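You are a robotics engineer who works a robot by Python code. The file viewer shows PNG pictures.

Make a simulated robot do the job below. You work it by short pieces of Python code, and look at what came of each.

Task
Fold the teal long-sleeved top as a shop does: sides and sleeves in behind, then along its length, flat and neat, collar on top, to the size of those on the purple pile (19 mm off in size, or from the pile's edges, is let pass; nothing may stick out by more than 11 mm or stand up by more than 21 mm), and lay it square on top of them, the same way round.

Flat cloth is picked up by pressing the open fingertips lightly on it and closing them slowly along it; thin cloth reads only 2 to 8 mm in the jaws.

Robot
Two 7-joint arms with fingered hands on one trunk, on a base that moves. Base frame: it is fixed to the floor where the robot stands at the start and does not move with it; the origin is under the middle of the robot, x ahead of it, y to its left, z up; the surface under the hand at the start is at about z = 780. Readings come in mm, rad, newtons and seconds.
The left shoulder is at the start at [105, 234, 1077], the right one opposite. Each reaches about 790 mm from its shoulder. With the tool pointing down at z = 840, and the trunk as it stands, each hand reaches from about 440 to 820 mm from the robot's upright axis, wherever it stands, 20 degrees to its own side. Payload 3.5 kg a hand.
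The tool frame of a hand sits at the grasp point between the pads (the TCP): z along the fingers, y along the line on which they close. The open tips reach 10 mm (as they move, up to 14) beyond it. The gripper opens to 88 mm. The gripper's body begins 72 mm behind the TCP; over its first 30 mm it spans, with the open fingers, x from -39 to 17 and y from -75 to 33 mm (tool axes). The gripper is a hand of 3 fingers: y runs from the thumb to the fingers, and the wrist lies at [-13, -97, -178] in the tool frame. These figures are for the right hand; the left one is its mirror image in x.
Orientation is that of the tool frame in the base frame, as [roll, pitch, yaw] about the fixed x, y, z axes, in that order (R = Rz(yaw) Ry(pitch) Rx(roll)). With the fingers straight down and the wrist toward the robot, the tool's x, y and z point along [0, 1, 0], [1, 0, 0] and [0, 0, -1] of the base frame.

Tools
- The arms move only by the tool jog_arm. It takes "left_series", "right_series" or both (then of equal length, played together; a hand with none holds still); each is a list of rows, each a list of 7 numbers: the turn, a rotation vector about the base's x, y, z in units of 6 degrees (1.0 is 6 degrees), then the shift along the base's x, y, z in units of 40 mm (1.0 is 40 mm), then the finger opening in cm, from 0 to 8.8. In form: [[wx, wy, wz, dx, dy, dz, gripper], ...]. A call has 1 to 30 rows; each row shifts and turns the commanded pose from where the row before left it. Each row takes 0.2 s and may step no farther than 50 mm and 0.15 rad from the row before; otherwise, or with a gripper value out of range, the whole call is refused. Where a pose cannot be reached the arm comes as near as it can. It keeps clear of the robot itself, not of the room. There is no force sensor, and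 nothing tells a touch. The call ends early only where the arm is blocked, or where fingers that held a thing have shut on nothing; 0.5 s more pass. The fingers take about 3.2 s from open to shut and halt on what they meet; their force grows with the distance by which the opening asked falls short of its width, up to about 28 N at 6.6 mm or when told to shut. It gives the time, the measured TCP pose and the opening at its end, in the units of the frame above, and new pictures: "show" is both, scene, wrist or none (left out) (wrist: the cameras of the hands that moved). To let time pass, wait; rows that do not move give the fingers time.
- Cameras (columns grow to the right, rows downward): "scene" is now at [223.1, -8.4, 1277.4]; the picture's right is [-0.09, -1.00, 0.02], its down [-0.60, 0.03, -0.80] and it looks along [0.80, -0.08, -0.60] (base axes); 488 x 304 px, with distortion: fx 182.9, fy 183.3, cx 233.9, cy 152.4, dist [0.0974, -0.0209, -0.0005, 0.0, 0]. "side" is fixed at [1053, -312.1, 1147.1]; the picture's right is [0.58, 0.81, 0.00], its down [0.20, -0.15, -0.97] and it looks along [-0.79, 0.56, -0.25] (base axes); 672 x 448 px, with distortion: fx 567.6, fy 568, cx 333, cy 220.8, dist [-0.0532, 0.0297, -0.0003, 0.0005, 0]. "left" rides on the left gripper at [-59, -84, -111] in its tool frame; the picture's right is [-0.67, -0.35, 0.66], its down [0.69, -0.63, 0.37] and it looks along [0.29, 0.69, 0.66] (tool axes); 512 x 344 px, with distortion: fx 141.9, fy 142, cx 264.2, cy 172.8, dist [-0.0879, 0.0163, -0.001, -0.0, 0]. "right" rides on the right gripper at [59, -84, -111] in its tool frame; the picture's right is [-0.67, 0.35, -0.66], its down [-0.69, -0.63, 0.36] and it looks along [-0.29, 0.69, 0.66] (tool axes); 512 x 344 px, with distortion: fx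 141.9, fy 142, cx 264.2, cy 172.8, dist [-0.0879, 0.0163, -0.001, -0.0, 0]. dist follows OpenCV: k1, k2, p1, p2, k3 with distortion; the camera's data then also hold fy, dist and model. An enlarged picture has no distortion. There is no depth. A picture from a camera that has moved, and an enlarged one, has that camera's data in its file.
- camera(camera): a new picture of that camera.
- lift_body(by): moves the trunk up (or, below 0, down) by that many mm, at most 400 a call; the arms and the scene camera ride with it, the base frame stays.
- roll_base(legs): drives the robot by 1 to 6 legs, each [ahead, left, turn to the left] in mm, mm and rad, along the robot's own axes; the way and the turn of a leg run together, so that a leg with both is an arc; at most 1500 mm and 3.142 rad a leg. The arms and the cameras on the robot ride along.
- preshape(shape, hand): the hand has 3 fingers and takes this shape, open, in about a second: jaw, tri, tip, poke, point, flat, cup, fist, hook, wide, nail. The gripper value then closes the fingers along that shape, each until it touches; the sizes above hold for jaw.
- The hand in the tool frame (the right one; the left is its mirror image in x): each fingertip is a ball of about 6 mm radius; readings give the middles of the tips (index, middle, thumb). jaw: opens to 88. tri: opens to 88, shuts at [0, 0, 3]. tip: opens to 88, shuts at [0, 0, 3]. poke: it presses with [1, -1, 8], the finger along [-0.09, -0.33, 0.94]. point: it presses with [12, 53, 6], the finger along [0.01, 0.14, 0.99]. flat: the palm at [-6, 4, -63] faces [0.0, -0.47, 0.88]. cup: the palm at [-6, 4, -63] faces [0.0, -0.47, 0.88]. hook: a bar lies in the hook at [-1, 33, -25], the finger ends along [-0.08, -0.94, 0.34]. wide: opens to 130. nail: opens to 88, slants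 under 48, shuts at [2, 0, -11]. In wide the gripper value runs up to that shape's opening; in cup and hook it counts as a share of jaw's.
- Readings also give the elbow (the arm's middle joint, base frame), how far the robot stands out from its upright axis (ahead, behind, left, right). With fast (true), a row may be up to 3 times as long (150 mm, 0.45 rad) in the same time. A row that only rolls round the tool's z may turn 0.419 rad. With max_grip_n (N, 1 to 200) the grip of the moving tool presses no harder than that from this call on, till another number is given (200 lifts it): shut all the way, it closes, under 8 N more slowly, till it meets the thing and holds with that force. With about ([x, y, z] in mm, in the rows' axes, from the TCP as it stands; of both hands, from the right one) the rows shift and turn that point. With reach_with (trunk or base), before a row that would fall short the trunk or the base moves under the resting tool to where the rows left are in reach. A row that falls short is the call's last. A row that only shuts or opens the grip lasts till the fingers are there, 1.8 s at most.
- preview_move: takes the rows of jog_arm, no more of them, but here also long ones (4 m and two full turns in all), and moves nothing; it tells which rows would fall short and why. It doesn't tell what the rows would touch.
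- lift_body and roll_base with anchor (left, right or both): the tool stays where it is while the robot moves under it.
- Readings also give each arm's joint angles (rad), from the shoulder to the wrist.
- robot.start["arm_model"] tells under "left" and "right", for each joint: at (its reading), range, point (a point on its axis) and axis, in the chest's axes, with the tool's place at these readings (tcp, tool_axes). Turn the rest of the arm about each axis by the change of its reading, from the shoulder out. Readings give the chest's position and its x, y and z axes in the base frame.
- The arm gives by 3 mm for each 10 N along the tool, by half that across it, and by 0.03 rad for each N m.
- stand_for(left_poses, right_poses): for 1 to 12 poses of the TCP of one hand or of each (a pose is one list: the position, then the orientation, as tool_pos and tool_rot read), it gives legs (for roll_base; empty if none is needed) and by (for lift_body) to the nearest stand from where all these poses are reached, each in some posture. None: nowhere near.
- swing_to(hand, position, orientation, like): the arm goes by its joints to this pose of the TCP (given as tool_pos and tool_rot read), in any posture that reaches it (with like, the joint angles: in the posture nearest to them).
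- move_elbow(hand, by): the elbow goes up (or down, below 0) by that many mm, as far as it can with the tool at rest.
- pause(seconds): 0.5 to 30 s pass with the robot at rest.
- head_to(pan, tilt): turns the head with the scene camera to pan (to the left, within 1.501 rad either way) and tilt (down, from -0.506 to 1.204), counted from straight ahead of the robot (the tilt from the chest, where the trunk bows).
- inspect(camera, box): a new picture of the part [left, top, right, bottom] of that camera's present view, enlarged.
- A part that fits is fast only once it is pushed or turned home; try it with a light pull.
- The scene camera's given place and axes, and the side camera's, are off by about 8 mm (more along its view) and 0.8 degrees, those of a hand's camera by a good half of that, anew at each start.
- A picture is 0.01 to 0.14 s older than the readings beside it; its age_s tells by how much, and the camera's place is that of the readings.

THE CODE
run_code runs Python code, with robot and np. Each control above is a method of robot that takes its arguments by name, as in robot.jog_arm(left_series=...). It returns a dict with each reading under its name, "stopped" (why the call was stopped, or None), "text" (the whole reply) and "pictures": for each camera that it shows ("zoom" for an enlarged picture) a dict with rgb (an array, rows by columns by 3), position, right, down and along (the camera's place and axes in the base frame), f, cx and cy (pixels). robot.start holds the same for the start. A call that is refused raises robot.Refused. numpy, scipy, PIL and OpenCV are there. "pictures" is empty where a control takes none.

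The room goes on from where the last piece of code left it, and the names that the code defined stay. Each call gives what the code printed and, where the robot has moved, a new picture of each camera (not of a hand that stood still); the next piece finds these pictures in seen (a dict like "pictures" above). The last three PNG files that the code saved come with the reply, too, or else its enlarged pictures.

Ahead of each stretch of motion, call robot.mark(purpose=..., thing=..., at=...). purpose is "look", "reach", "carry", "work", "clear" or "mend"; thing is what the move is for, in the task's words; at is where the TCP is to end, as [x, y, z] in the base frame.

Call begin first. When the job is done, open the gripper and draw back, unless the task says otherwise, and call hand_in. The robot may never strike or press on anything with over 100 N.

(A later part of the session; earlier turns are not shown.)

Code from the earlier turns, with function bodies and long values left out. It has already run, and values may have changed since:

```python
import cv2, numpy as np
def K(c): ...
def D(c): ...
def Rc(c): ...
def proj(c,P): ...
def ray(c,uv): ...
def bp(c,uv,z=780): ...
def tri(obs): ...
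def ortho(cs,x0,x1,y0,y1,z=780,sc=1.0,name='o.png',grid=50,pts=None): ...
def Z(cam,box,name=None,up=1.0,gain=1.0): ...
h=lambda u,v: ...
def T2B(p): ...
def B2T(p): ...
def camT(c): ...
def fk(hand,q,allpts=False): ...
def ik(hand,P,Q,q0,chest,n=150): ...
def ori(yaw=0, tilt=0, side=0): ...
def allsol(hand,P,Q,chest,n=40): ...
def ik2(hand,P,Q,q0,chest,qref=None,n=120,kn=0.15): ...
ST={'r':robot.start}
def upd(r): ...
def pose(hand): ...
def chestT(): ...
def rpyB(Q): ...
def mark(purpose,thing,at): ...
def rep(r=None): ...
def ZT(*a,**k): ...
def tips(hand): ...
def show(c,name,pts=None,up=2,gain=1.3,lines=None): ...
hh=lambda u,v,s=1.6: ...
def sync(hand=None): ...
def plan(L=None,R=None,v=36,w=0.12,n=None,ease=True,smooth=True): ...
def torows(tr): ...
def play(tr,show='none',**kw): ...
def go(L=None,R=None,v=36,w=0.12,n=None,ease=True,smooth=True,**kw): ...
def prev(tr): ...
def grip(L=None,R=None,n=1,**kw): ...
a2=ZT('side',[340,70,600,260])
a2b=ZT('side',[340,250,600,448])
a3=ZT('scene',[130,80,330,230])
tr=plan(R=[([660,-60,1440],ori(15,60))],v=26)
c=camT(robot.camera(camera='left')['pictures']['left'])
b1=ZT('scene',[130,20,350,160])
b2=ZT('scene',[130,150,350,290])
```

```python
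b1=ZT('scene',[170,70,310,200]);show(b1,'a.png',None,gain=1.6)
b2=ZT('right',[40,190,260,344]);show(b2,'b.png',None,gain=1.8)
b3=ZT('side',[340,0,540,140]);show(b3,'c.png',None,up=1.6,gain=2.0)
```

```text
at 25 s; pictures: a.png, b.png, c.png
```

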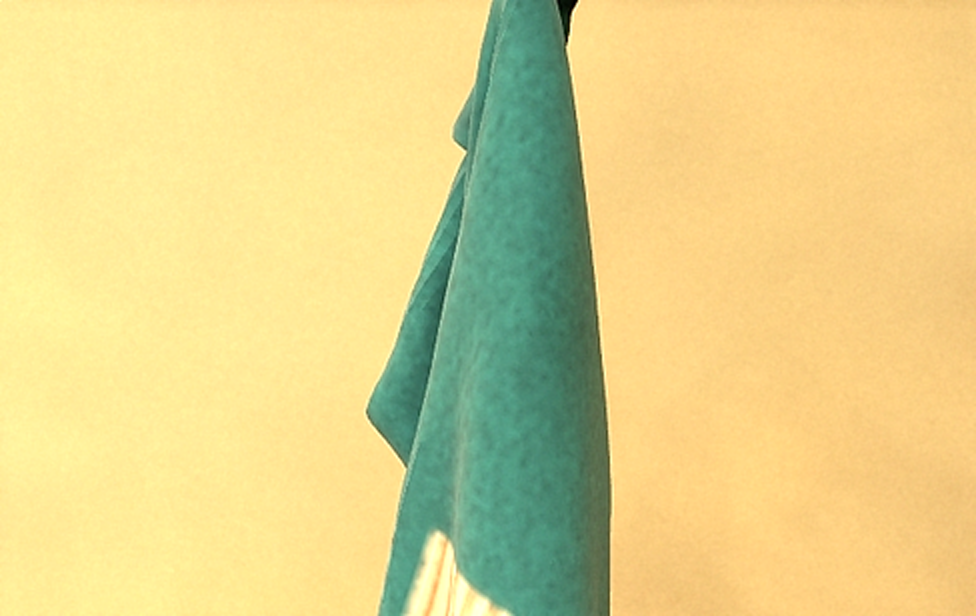

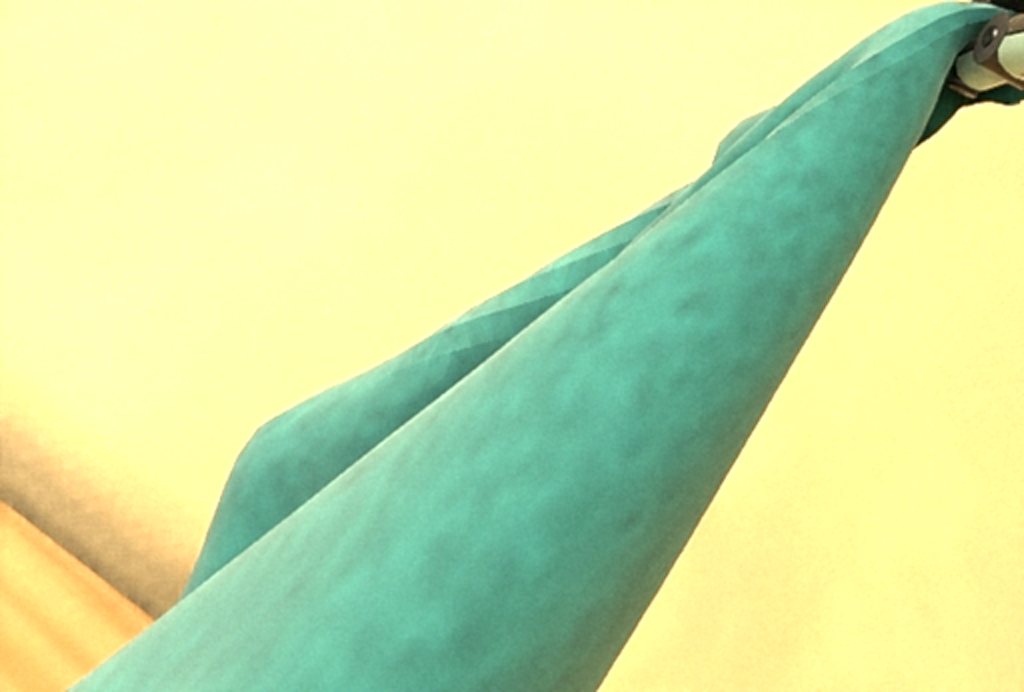

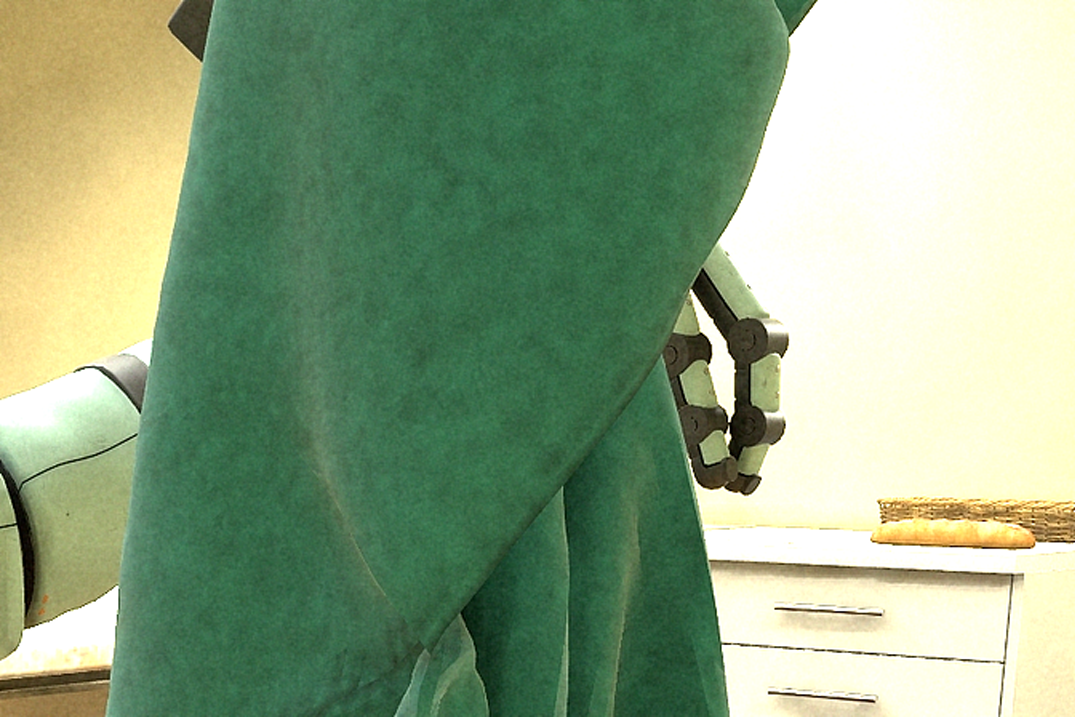

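```python
print('low',tri([(b1,h(367,412)),(b2,h(255,432))]))
print('up',tri([(b1,h(454,138)),(b2,h(722,140))]))
for uv in ((788,40),(815,0),(430,650)):
    d=ray(b3,hh(*uv))[0]
    print(uv,[(b3['position']+d*t).round() for t in (500,550,600)])
def orz(z,y):
    z=np.array(z,float);z/=np.linalg.norm(z);y=np.array(y,float);y=y-z*(y@z);y/=np.linalg.norm(y)
    return np.array([np.cross(y,z),y,z]).T
def chk(hand,p,Q,q0=None):
    q0=np.array(ST['r'][hand+'_joint angles']) if q0 is None else q0
    q,ep,er,m,el=ik2(hand,p,Q,q0,chestT(),q0,n=60);print(hand,np.round(p),'ep %.0f er %.2f m %.2f'%(ep,er,m),q.round(2),el.round());return q
for z,y in (([0,-1,0],[1,0,0]),([0.5,-1,0],[1,0,0]),([-0.4,-1,0],[1,0,0]),([0,-1,-0.6],[1,0,0])):
    chk('left',[700,160,1200],orz(z,y)); chk('left',[700,0,1200],orz(z,y))
for yaw in (45,75,100,120): chk('right',[640,-60,1380],ori(yaw,55))
```

```text
low (array([ 708.02,   16.93, 1247.16]), [3.524344740616128, 3.5243447406161192])
up (array([ 681.62,  -22.33, 1372.53]), [3.538868030464652, 3.538868030464726])
(788, 40) [array([ 734.,  -79., 1200.]), array([ 711.,  -36., 1205.]), array([ 687.,    8., 1211.])]
(815, 0) [array([ 738.,  -78., 1206.]), array([ 715.,  -34., 1212.]), array([ 692.,   10., 1217.])]
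(430, 650) [array([ 689., -106., 1103.]), array([ 661.,  -65., 1099.]), array([ 633.,  -23., 1094.])]
left [ 700  160 1200] ep 0 er 0.00 m 0.51 [ 1.33  1.18 -0.55  1.5   2.35 -0.67  1.11] [ 369.  450. 1065.]
left [ 700    0 1200] ep 0 er 0.00 m 0.94 [ 1.59  0.95 -0.85  1.57  1.59 -0.41  1.76] [ 425.  380. 1088.]
left [ 700  160 1200] ep 0 er 0.00 m 0.45 [ 1.31  1.27 -0.58  1.88  0.95 -0.69  2.55] [ 351.  466. 1074.]
left [ 700    0 1200] ep 0 er 0.00 m 0.30 [ 1.44  0.71 -0.57  1.83  0.71 -1.16  2.7 ] [ 442.  335. 1026.]
left [ 700  160 1200] ep 0 er 0.00 m 0.27 [ 1.43  0.82 -0.2   1.01  2.59 -1.48  1.07] [ 428.  371. 1043.]
left [ 700    0 1200] ep 0 er 0.00 m 0.41 [ 1.55  0.7  -0.55  1.14  2.46 -1.    0.98] [ 451.  322. 1056.]
left [ 700  160 1200] ep 0 er 0.00 m 0.68 [ 1.64  1.17 -0.68  1.36  2.18 -1.21  1.29] [ 387.  427. 1126.]
left [ 700    0 1200] ep 0 er 0.00 m 1.04 [ 1.81  0.88 -0.82  1.39  1.82 -1.11  1.64] [ 437.  345. 1138.]
right [ 640  -60 1380] ep 0 er 0.00 m 1.01 [ 1.93  0.97 -0.55  1.5   1.61 -1.03  0.64] [ 416. -373. 1183.]
right [ 640  -60 1380] ep 0 er 0.00 m 0.48 [ 1.93  0.78 -0.36  1.02  2.38 -1.3  -0.09] [ 438. -327. 1176.]
right [ 640  -60 1380] ep 23 er 0.01 m 0.00 [ 2.3   0.54  0.14  0.03  2.53 -2.15 -0.25] [ 429. -247. 1232.]
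right [ 640  -60 1380] ep 78 er 0.04 m 0.00 [ 2.26  0.49  0.47  0.03  2.79 -2.67  0.13] [ 436. -233. 1218.]
at 25 s; pictures: none, as the robot has not moved
```

```python
mark('reach','teal top (hem corner)',[705,10,1185])
QL=orz([0.1,-1,-0.25],[1,0,0])
tr=plan(L=[([690,125,1200],QL,6.0)],R=[([660,-60,1375],None)],v=26,w=0.12)
prev(tr);play(tr);rep()
b1=ZT('scene',[150,90,310,230]);show(b1,'a.png',tips('left'),gain=1.6)
b2=ZT('left',[170,20,470,260]);show(b2,'b.png',tips('left'),gain=1.6)
b3=ZT('side',[400,0,640,160]);show(b3,'c.png',tips('left'),up=1.6,gain=2.0)
```

```text
13 rows: every row is in reach
left fingertips at the last pose, as now bent (base frame): [[698.0, 272.0, 1207.0], [698.0, 275.0, 1194.0], [602.0, 245.0, 1201.0]]
right fingertips at the last pose, as now bent (base frame): [[660.0, 82.0, 1375.0], [669.0, 69.0, 1376.0], [657.0, 75.0, 1366.0]]
left at [ 689.1  124.  1202.2] err [-0.9 -1.   2.2] 0.006 w 60.8 t 28.9
right at [ 659.7  -59.6 1375.5] err [-0.3  0.4  0.5] 0.006 w 0.0 t 28.9
t 28.9 stopped None
left [ 689.1  124.  1202.2] y [1.   0.09 0.02] z [ 0.09 -0.96 -0.25] w 60.8 q [ 1.36  1.04 -0.34  1.64  1.78 -1.03  1.64] el [ 393.  423. 1053.]
right [ 659.7  -59.6 1375.5] y [0.49 0.13 0.86] z [ 0.83  0.23 -0.5 ] w 0.0 q [ 2.    0.85 -0.62  1.67  1.01 -1.51  1.32] el [ 430. -336. 1190.]
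at 29 s; pictures: scene, right, left, side, a.png, b.png, c.png
```

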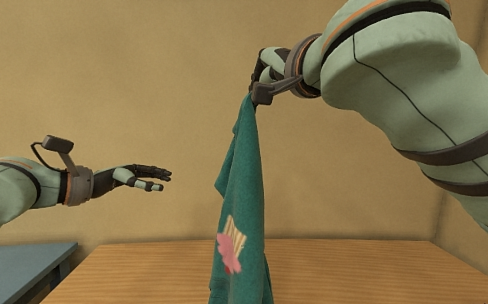

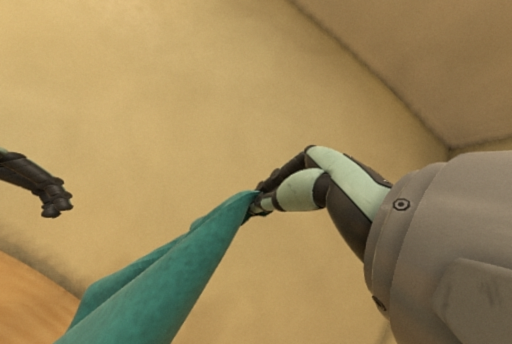

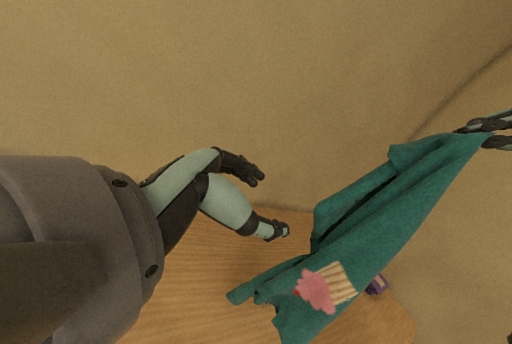

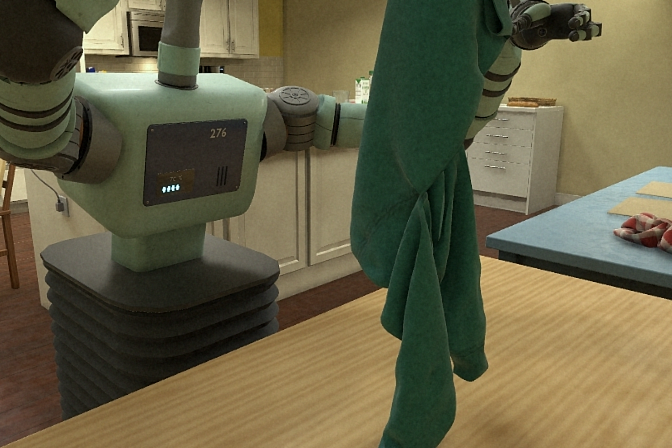

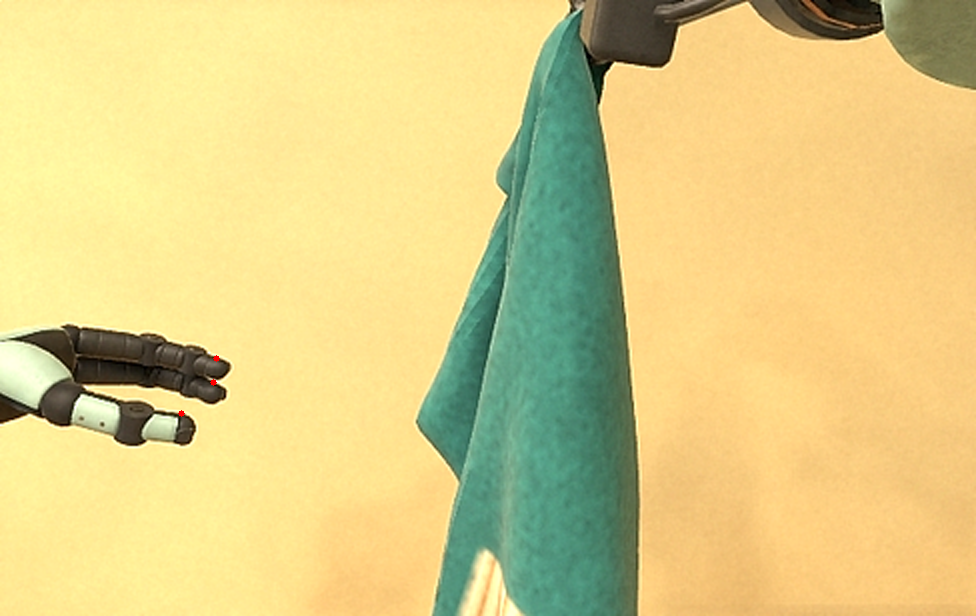

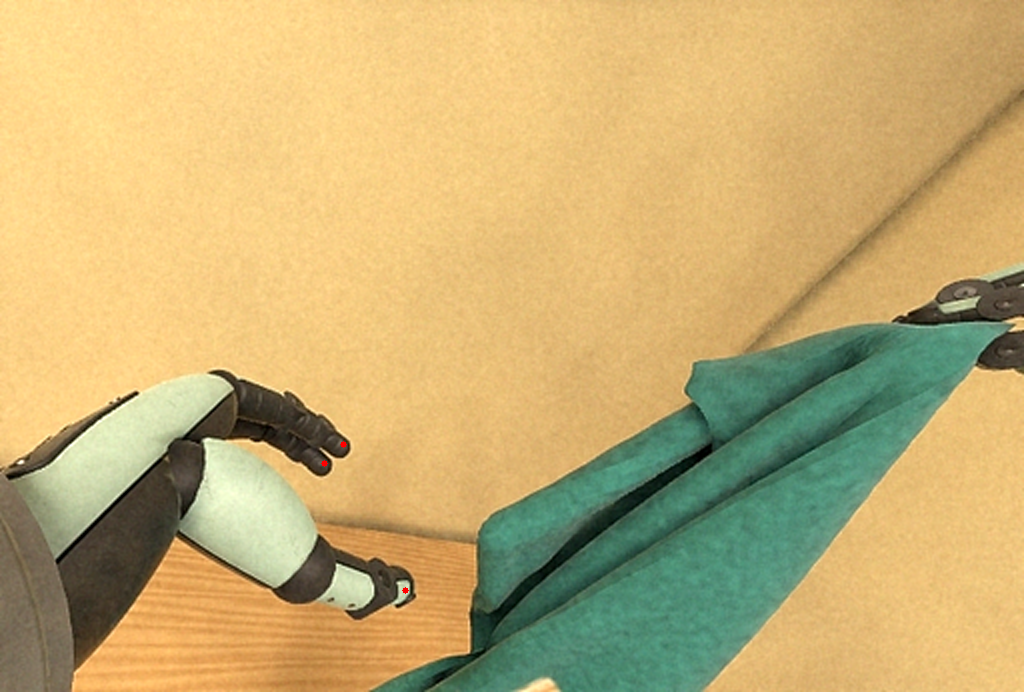

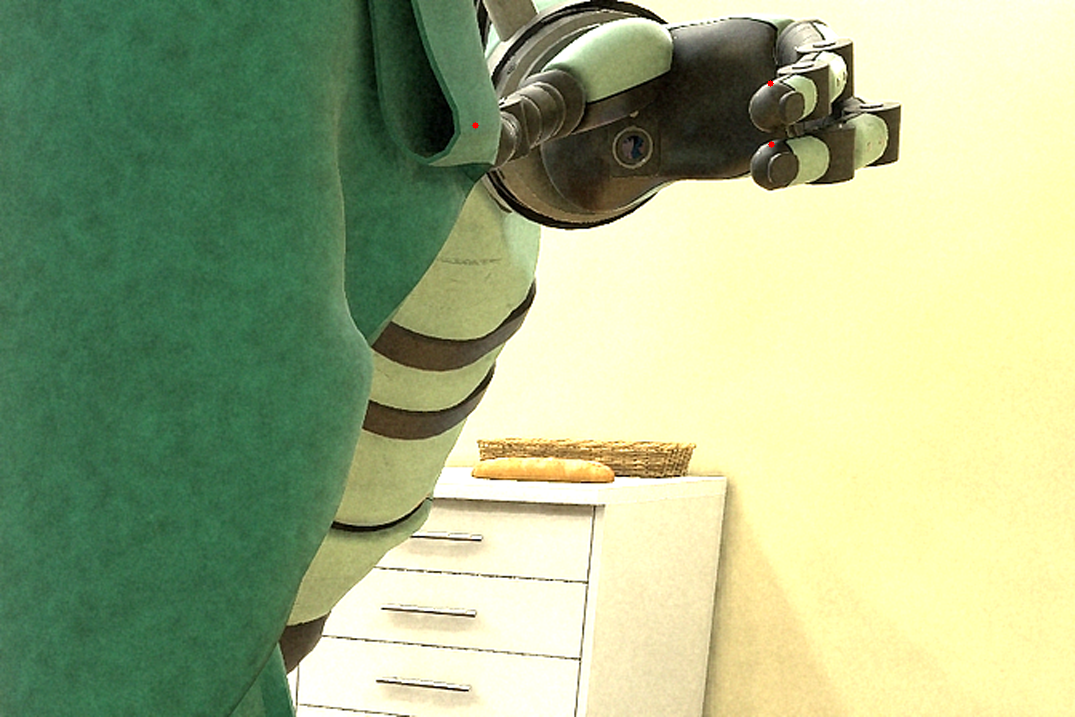

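```python
print('tip',tri([(b1,h(417,426)),(b2,h(483,520)),(b3,hh(497,172))]))
print('tip',tri([(b2,h(483,520)),(b3,hh(497,172))]))
print('seam',tri([(b1,h(460,482)),(b2,h(478,610)),(b3,hh(370,352))]))
c1=ZT('left',[280,160,380,270]);show(c1,'a.png',None,gain=1.8)
c2=ZT('side',[450,0,562,80]);show(c2,'b.png',None,up=1.6,gain=2.2)
c3=ZT('scene',[195,150,265,215]);show(c3,'c.png',None,gain=1.8)
```

```text
tip (array([ 710.09,   12.52, 1181.82]), [7.88795791142773, 7.436324362547543, 0.494467150965272])
tip (array([ 719.8 ,   -3.95, 1181.42]), [1.3213659960429178, 1.3213659960426687])
seam (array([ 687.93,   -5.92, 1145.12]), [6.49339247928004, 7.8489820276618705, 4.387272710662882])
at 29 s; pictures: a.png, b.png, c.png
```

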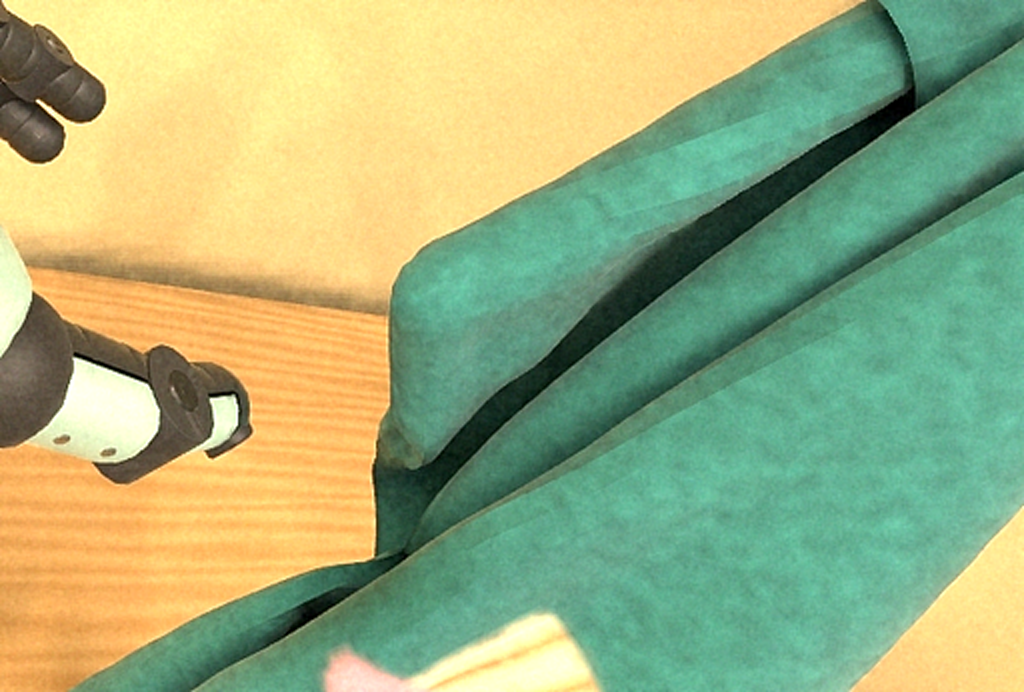

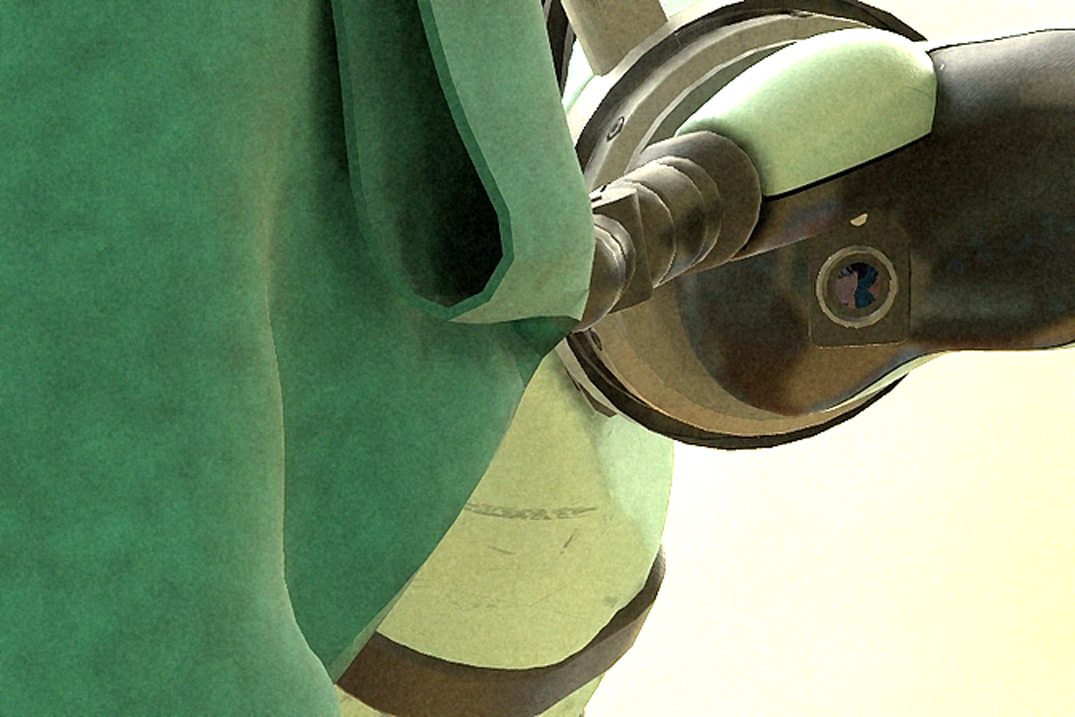

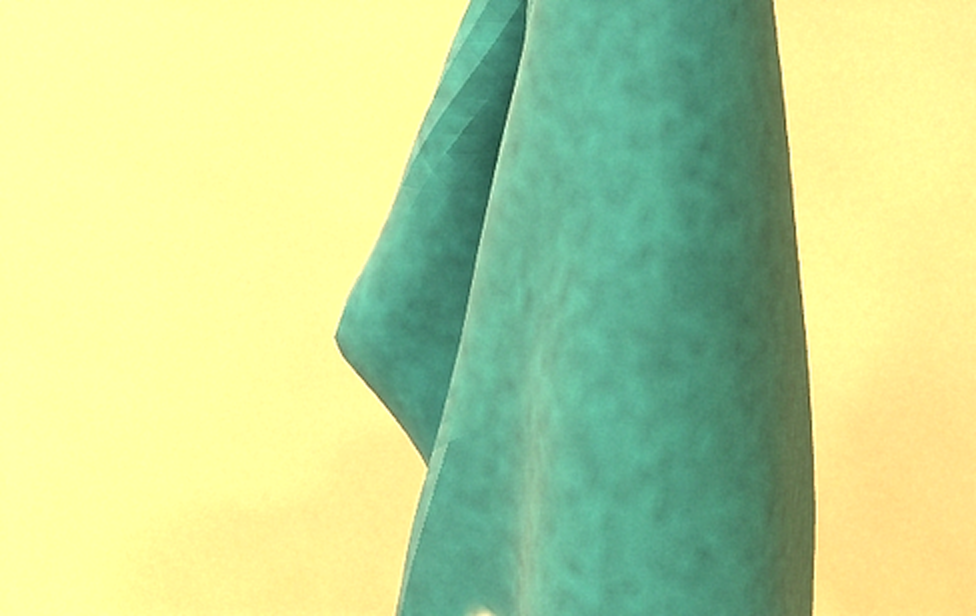

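```python
mark('reach','teal top (hem corner)',[706,-3,1192])
QL=orz([0.0,-1,-0.2],[1,0,0])
go(L=[([706,45,1197],QL,5.4),([706,-3,1191],None,5.4)],v=[22,14])
b1=ZT('scene',[180,150,260,215]);show(b1,'a.png',tips('left'),gain=1.6)
b2=ZT('left',[210,130,360,280]);show(b2,'b.png',tips('left'),gain=1.6)
b3=ZT('side',[450,0,580,90]);show(b3,'c.png',tips('left'),up=1.6,gain=2.0)
```

```text
left at [ 705.4   -4.1 1192.5] err [-0.6 -1.1  1.5] 0.005 w 54.8 t 31.9
at 32 s; pictures: scene, left, side, a.png, b.png, c.png
```

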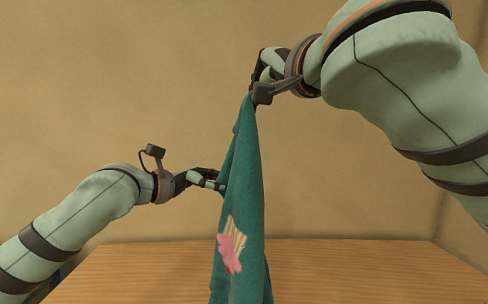

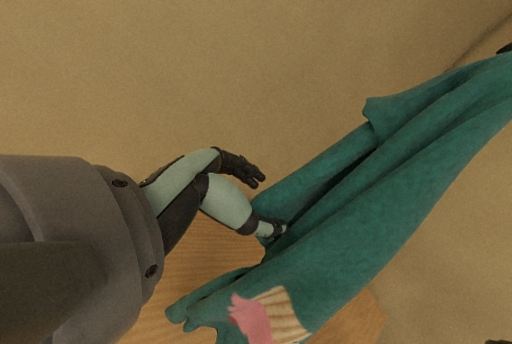

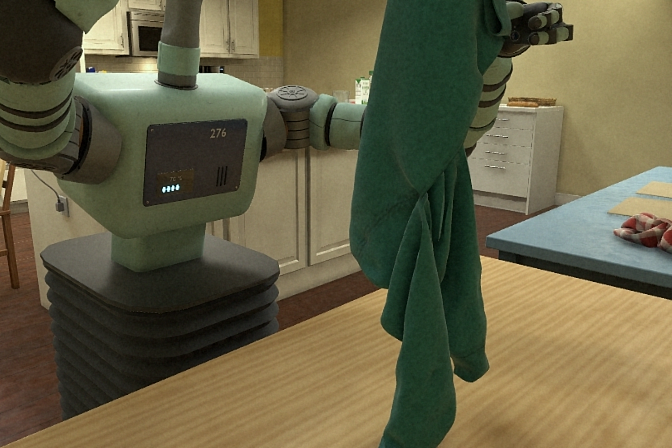

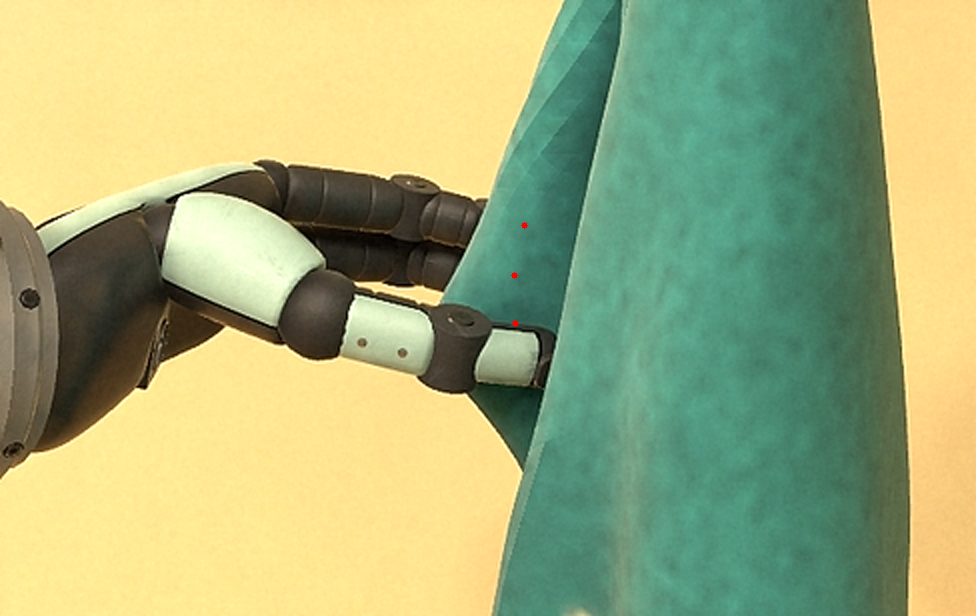

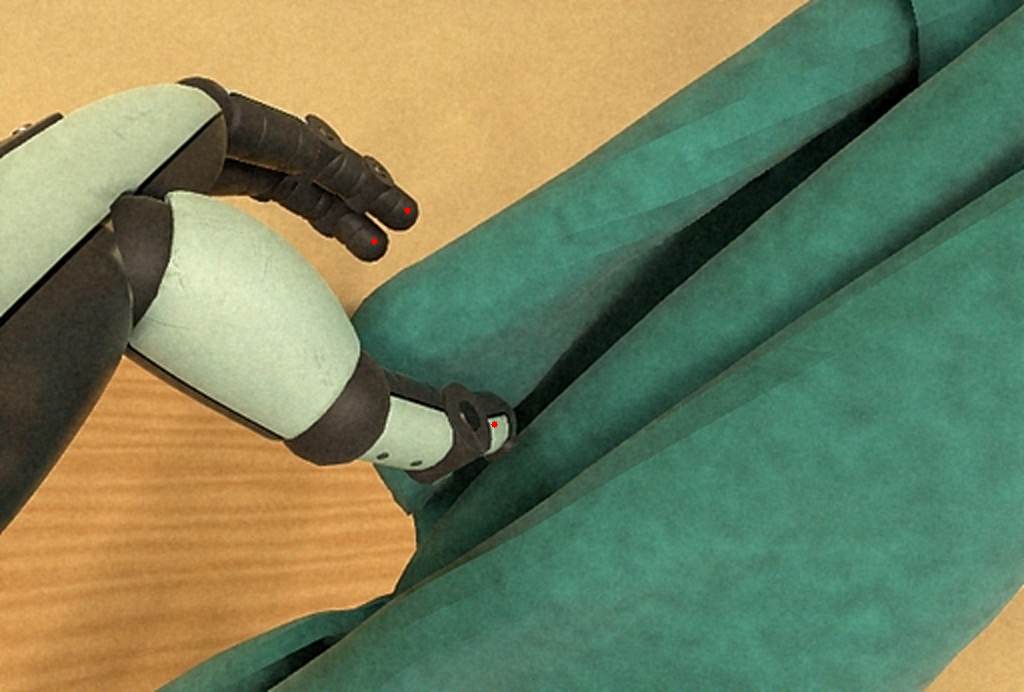

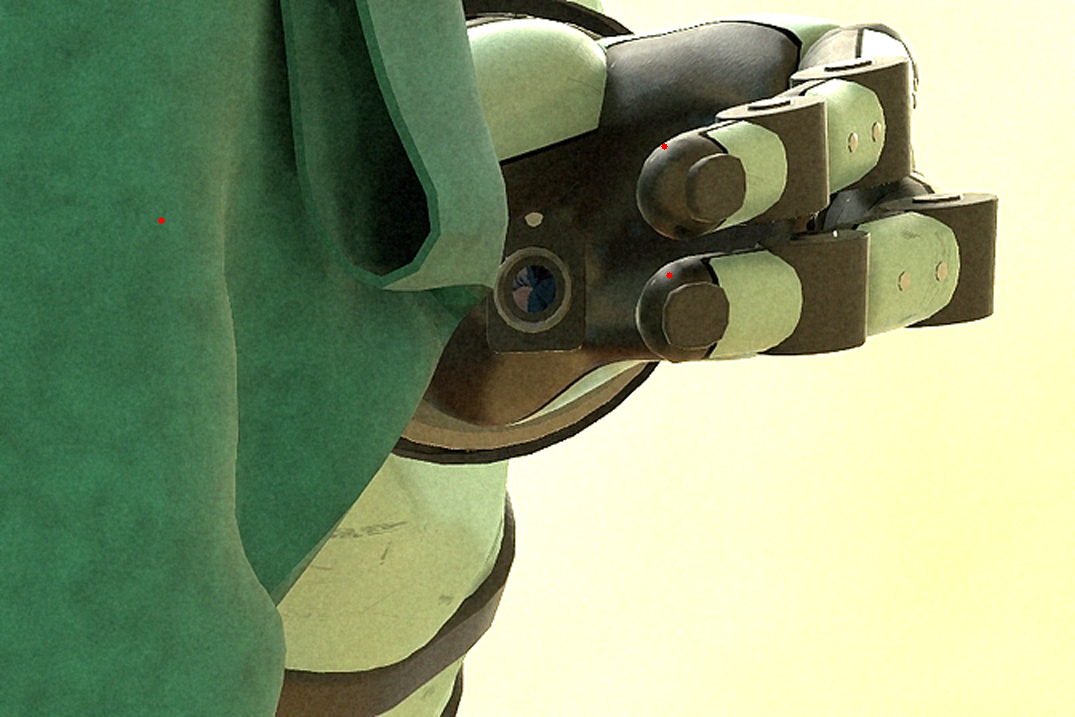

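```python
go(L=[([703,-6,1197],None,3.0)],n=3,ease=False)
grip(L=0)
b2=ZT('left',[210,130,360,280]);show(b2,'a.png',None,gain=1.6)
b3=ZT('side',[450,0,580,90]);show(b3,'b.png',None,up=1.6,gain=2.0)
mark('work','teal top',[680,100,1330])
go(L=[([700,50,1235],None),([680,95,1320],orz([0,-1,-0.5],[1,0,0]))],v=18)
rep()
```

```text
left at [ 701.8   -6.6 1198.6] err [-1.2 -0.6  1.6] 0.004 w 31.6 t 33.0
grip {'left_series': 0.0} None t 34.9
left at [ 678.6   94.4 1321.7] err [-1.4 -0.6  1.7] 0.005 w 0.0 t 38.3
t 38.3 stopped None
left [ 678.6   94.4 1321.7] y [ 1. -0. -0.] z [-0.   -0.89 -0.45] w 0.0 q [ 1.9   0.94 -0.51  1.19  2.06 -1.5   1.61] el [ 421.  357. 1173.]
right [ 659.9  -60.  1375.4] y [0.49 0.13 0.86] z [ 0.83  0.23 -0.5 ] w 0.0 q [ 2.    0.85 -0.62  1.67  1.01 -1.51  1.32] el [ 430. -336. 1190.]
at 38 s; pictures: scene, left, side, a.png, b.png
```

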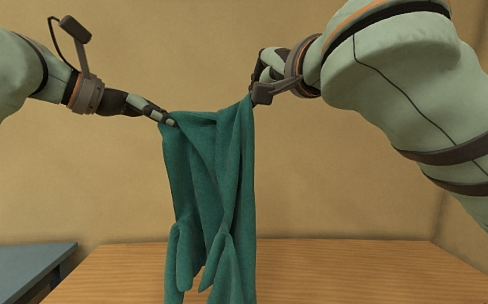

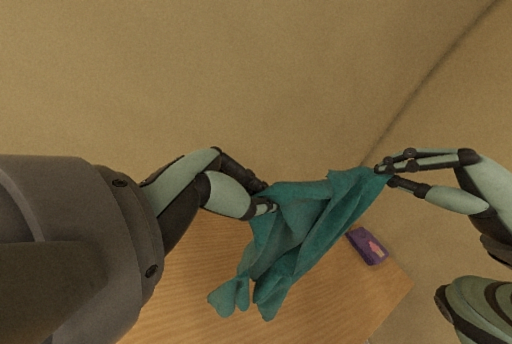

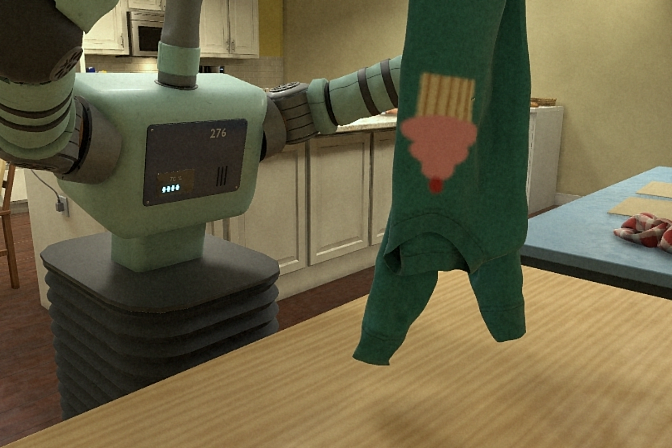

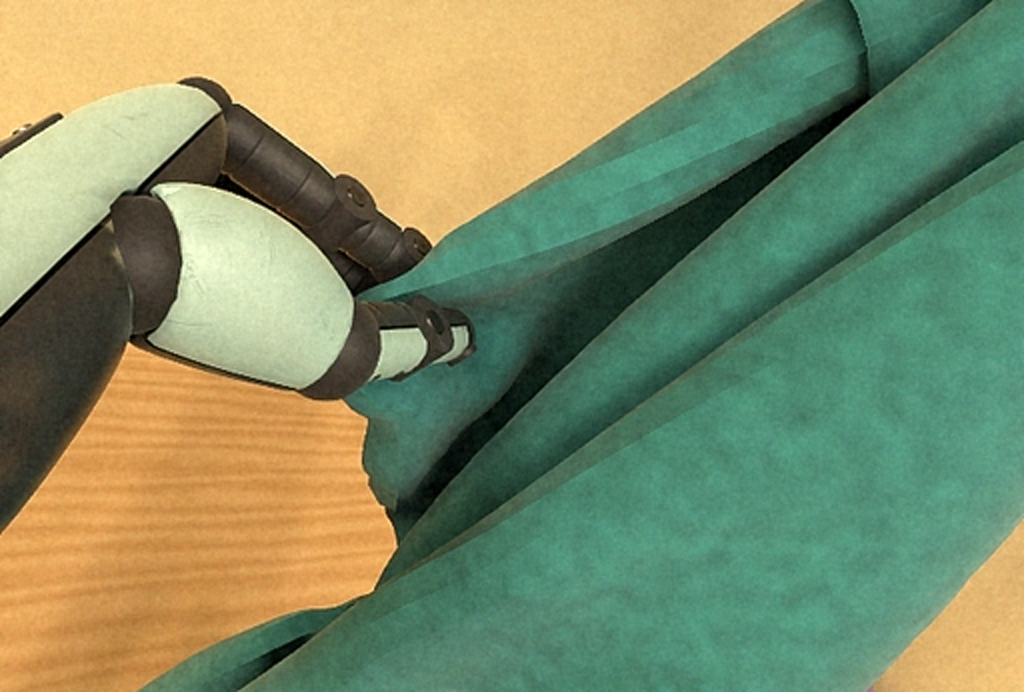

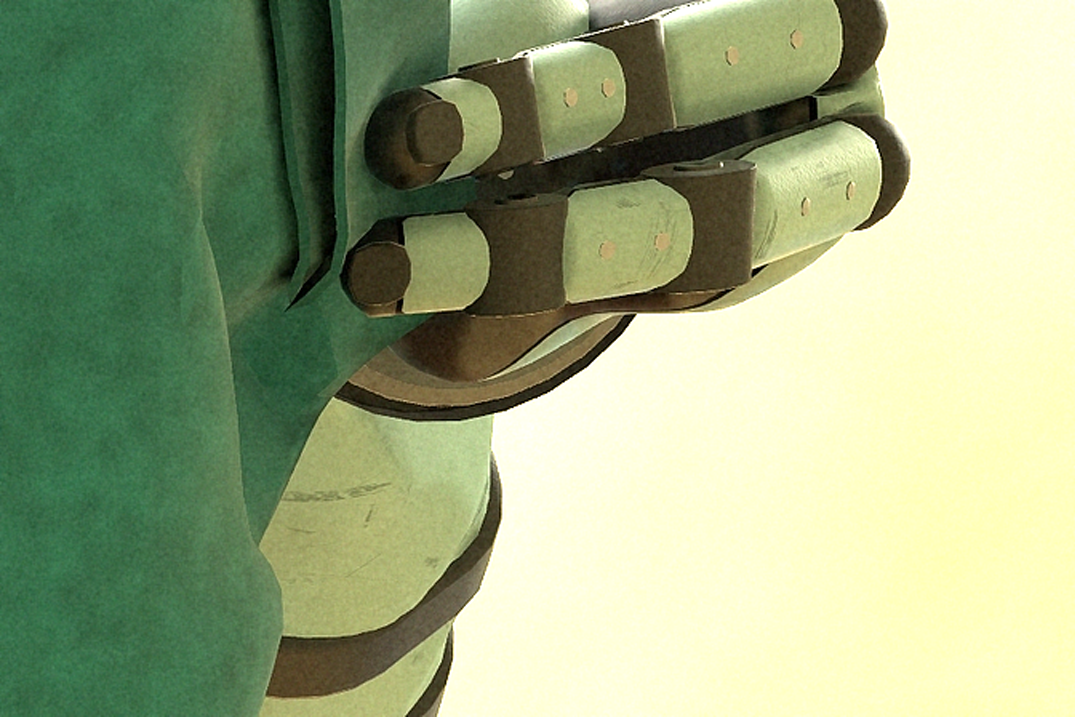

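```python
b1=ZT('scene',[140,70,290,170]);show(b1,'a.png',None,gain=1.7)
b2=ZT('left',[230,130,420,270]);show(b2,'b.png',None,gain=1.8)
b3=ZT('right',[20,100,330,344]);show(b3,'c.png',None,gain=1.8)
```

```text
at 42 s; pictures: a.png, b.png, c.png
```

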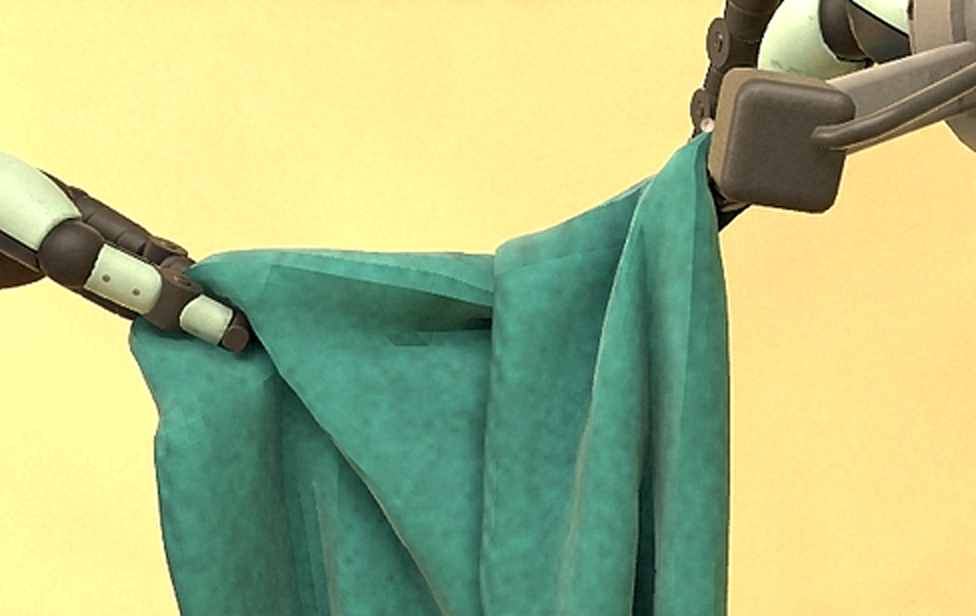

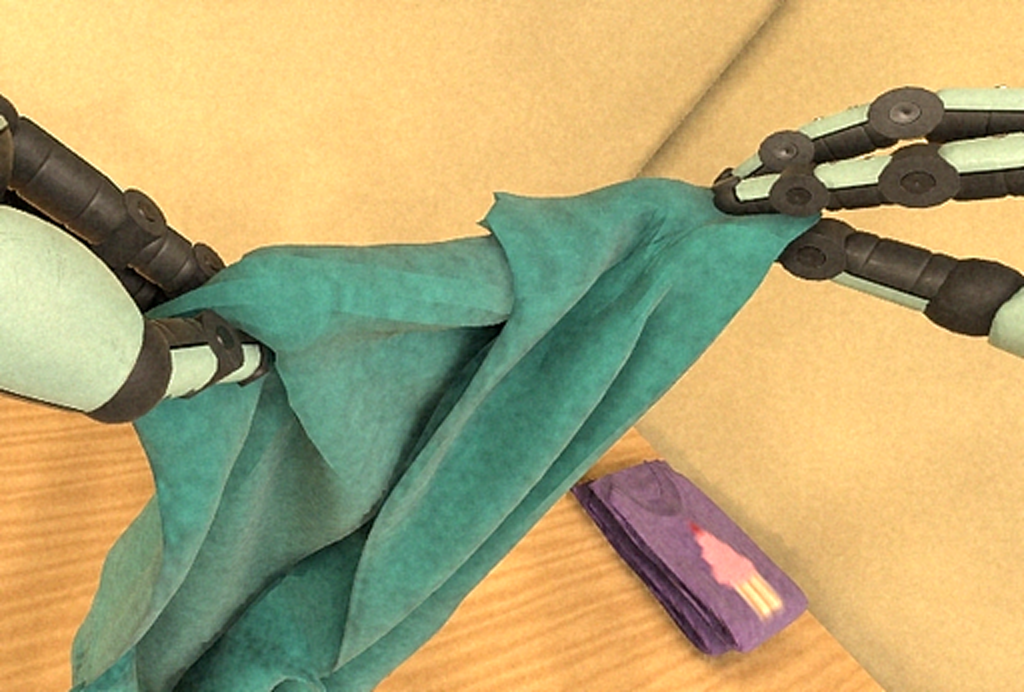

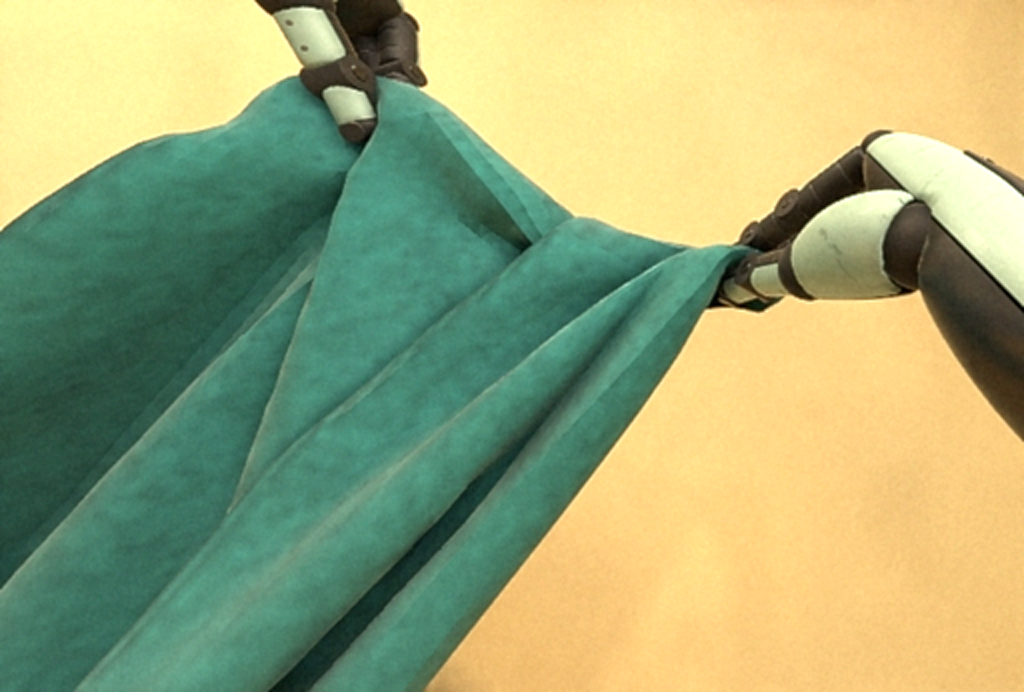

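```python
mark('clear','teal top',[640,-200,1200])
grip(R=3.5)
QR=orz([0.1,1,-0.3],[1,0,0])
chk('right',[650,-200,1200],QR)
tr=plan(L=[([680,88,1335],None),([680,50,1400],None)],R=[([625,-110,1375],None,5.0),([650,-210,1200],QR,5.6)],v=[20,28],w=0.12)
prev(tr);play(tr);rep()
```

```text
grip {'right_series': 35.9} None t 42.8
right [ 650 -200 1200] ep 0 er 0.00 m 0.80 [ 1.22  1.28 -0.28  1.72  2.02 -1.    1.51] [ 341. -487. 1066.]
17 rows: every row is in reach
left fingertips at the last pose, as now bent (base frame): [[659.0, 180.0, 1405.0], [654.0, 186.0, 1392.0], [647.0, 180.0, 1401.0]]
right fingertips at the last pose, as now bent (base frame): [[702.0, -67.0, 1204.0], [702.0, -71.0, 1191.0], [653.0, -74.0, 1198.0]]
left at [ 679.3   49.6 1401.8] err [-0.7 -0.4  1.8] 0.005 w 0.0 t 47.5
right at [ 650.1 -209.3 1200. ] err [0.1 0.7 0. ] 0.005 w 55.4 t 47.5
t 47.5 stopped None
left [ 679.3   49.6 1401.8] y [ 1. -0. -0.] z [-0.   -0.89 -0.45] w 0.0 q [ 2.23  0.74 -0.56  0.75  2.05 -1.61  1.56] el [ 413.  280. 1247.]
right [ 650.1 -209.3 1200. ] y [ 1.   -0.09  0.02] z [ 0.09  0.95 -0.28] w 55.4 q [ 1.17  1.19 -0.12  1.71  1.99 -1.15  1.56] el [ 350. -478. 1043.]
at 48 s; pictures: scene, right, left, side
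```

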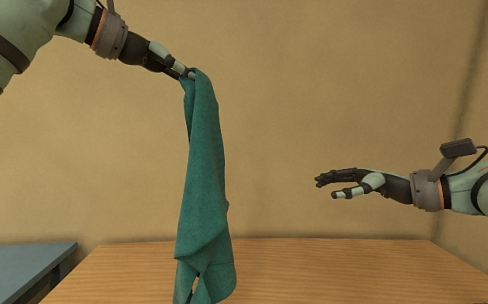

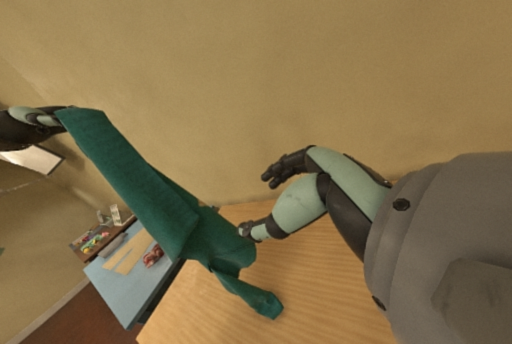

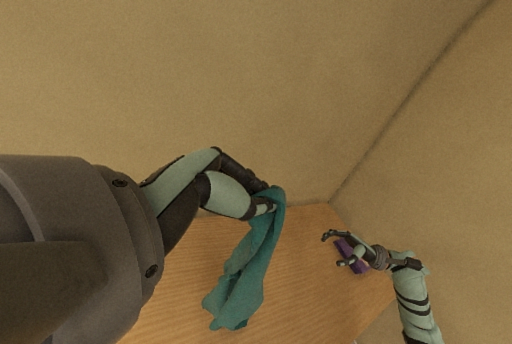

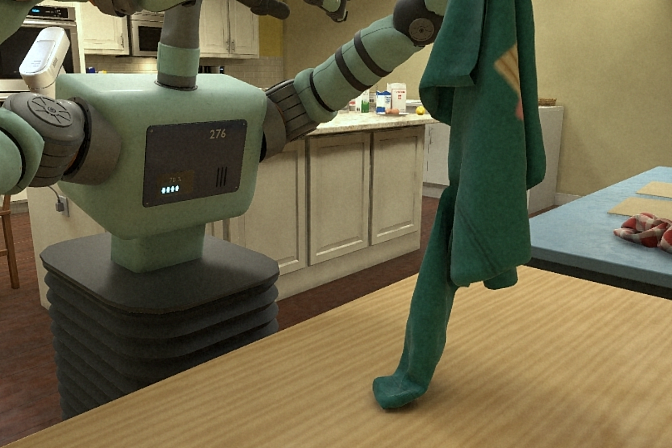

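```python
b1=ZT('scene',[140,150,290,280]);show(b1,'a.png',None,gain=1.7)
b2=ZT('right',[100,140,280,290]);show(b2,'b.png',None,gain=2.2)
b3=ZT('side',[370,0,580,150]);show(b3,'c.png',None,up=1.6,gain=2.4)
```

```text
at 49 s; pictures: a.png, b.png, c.png
```

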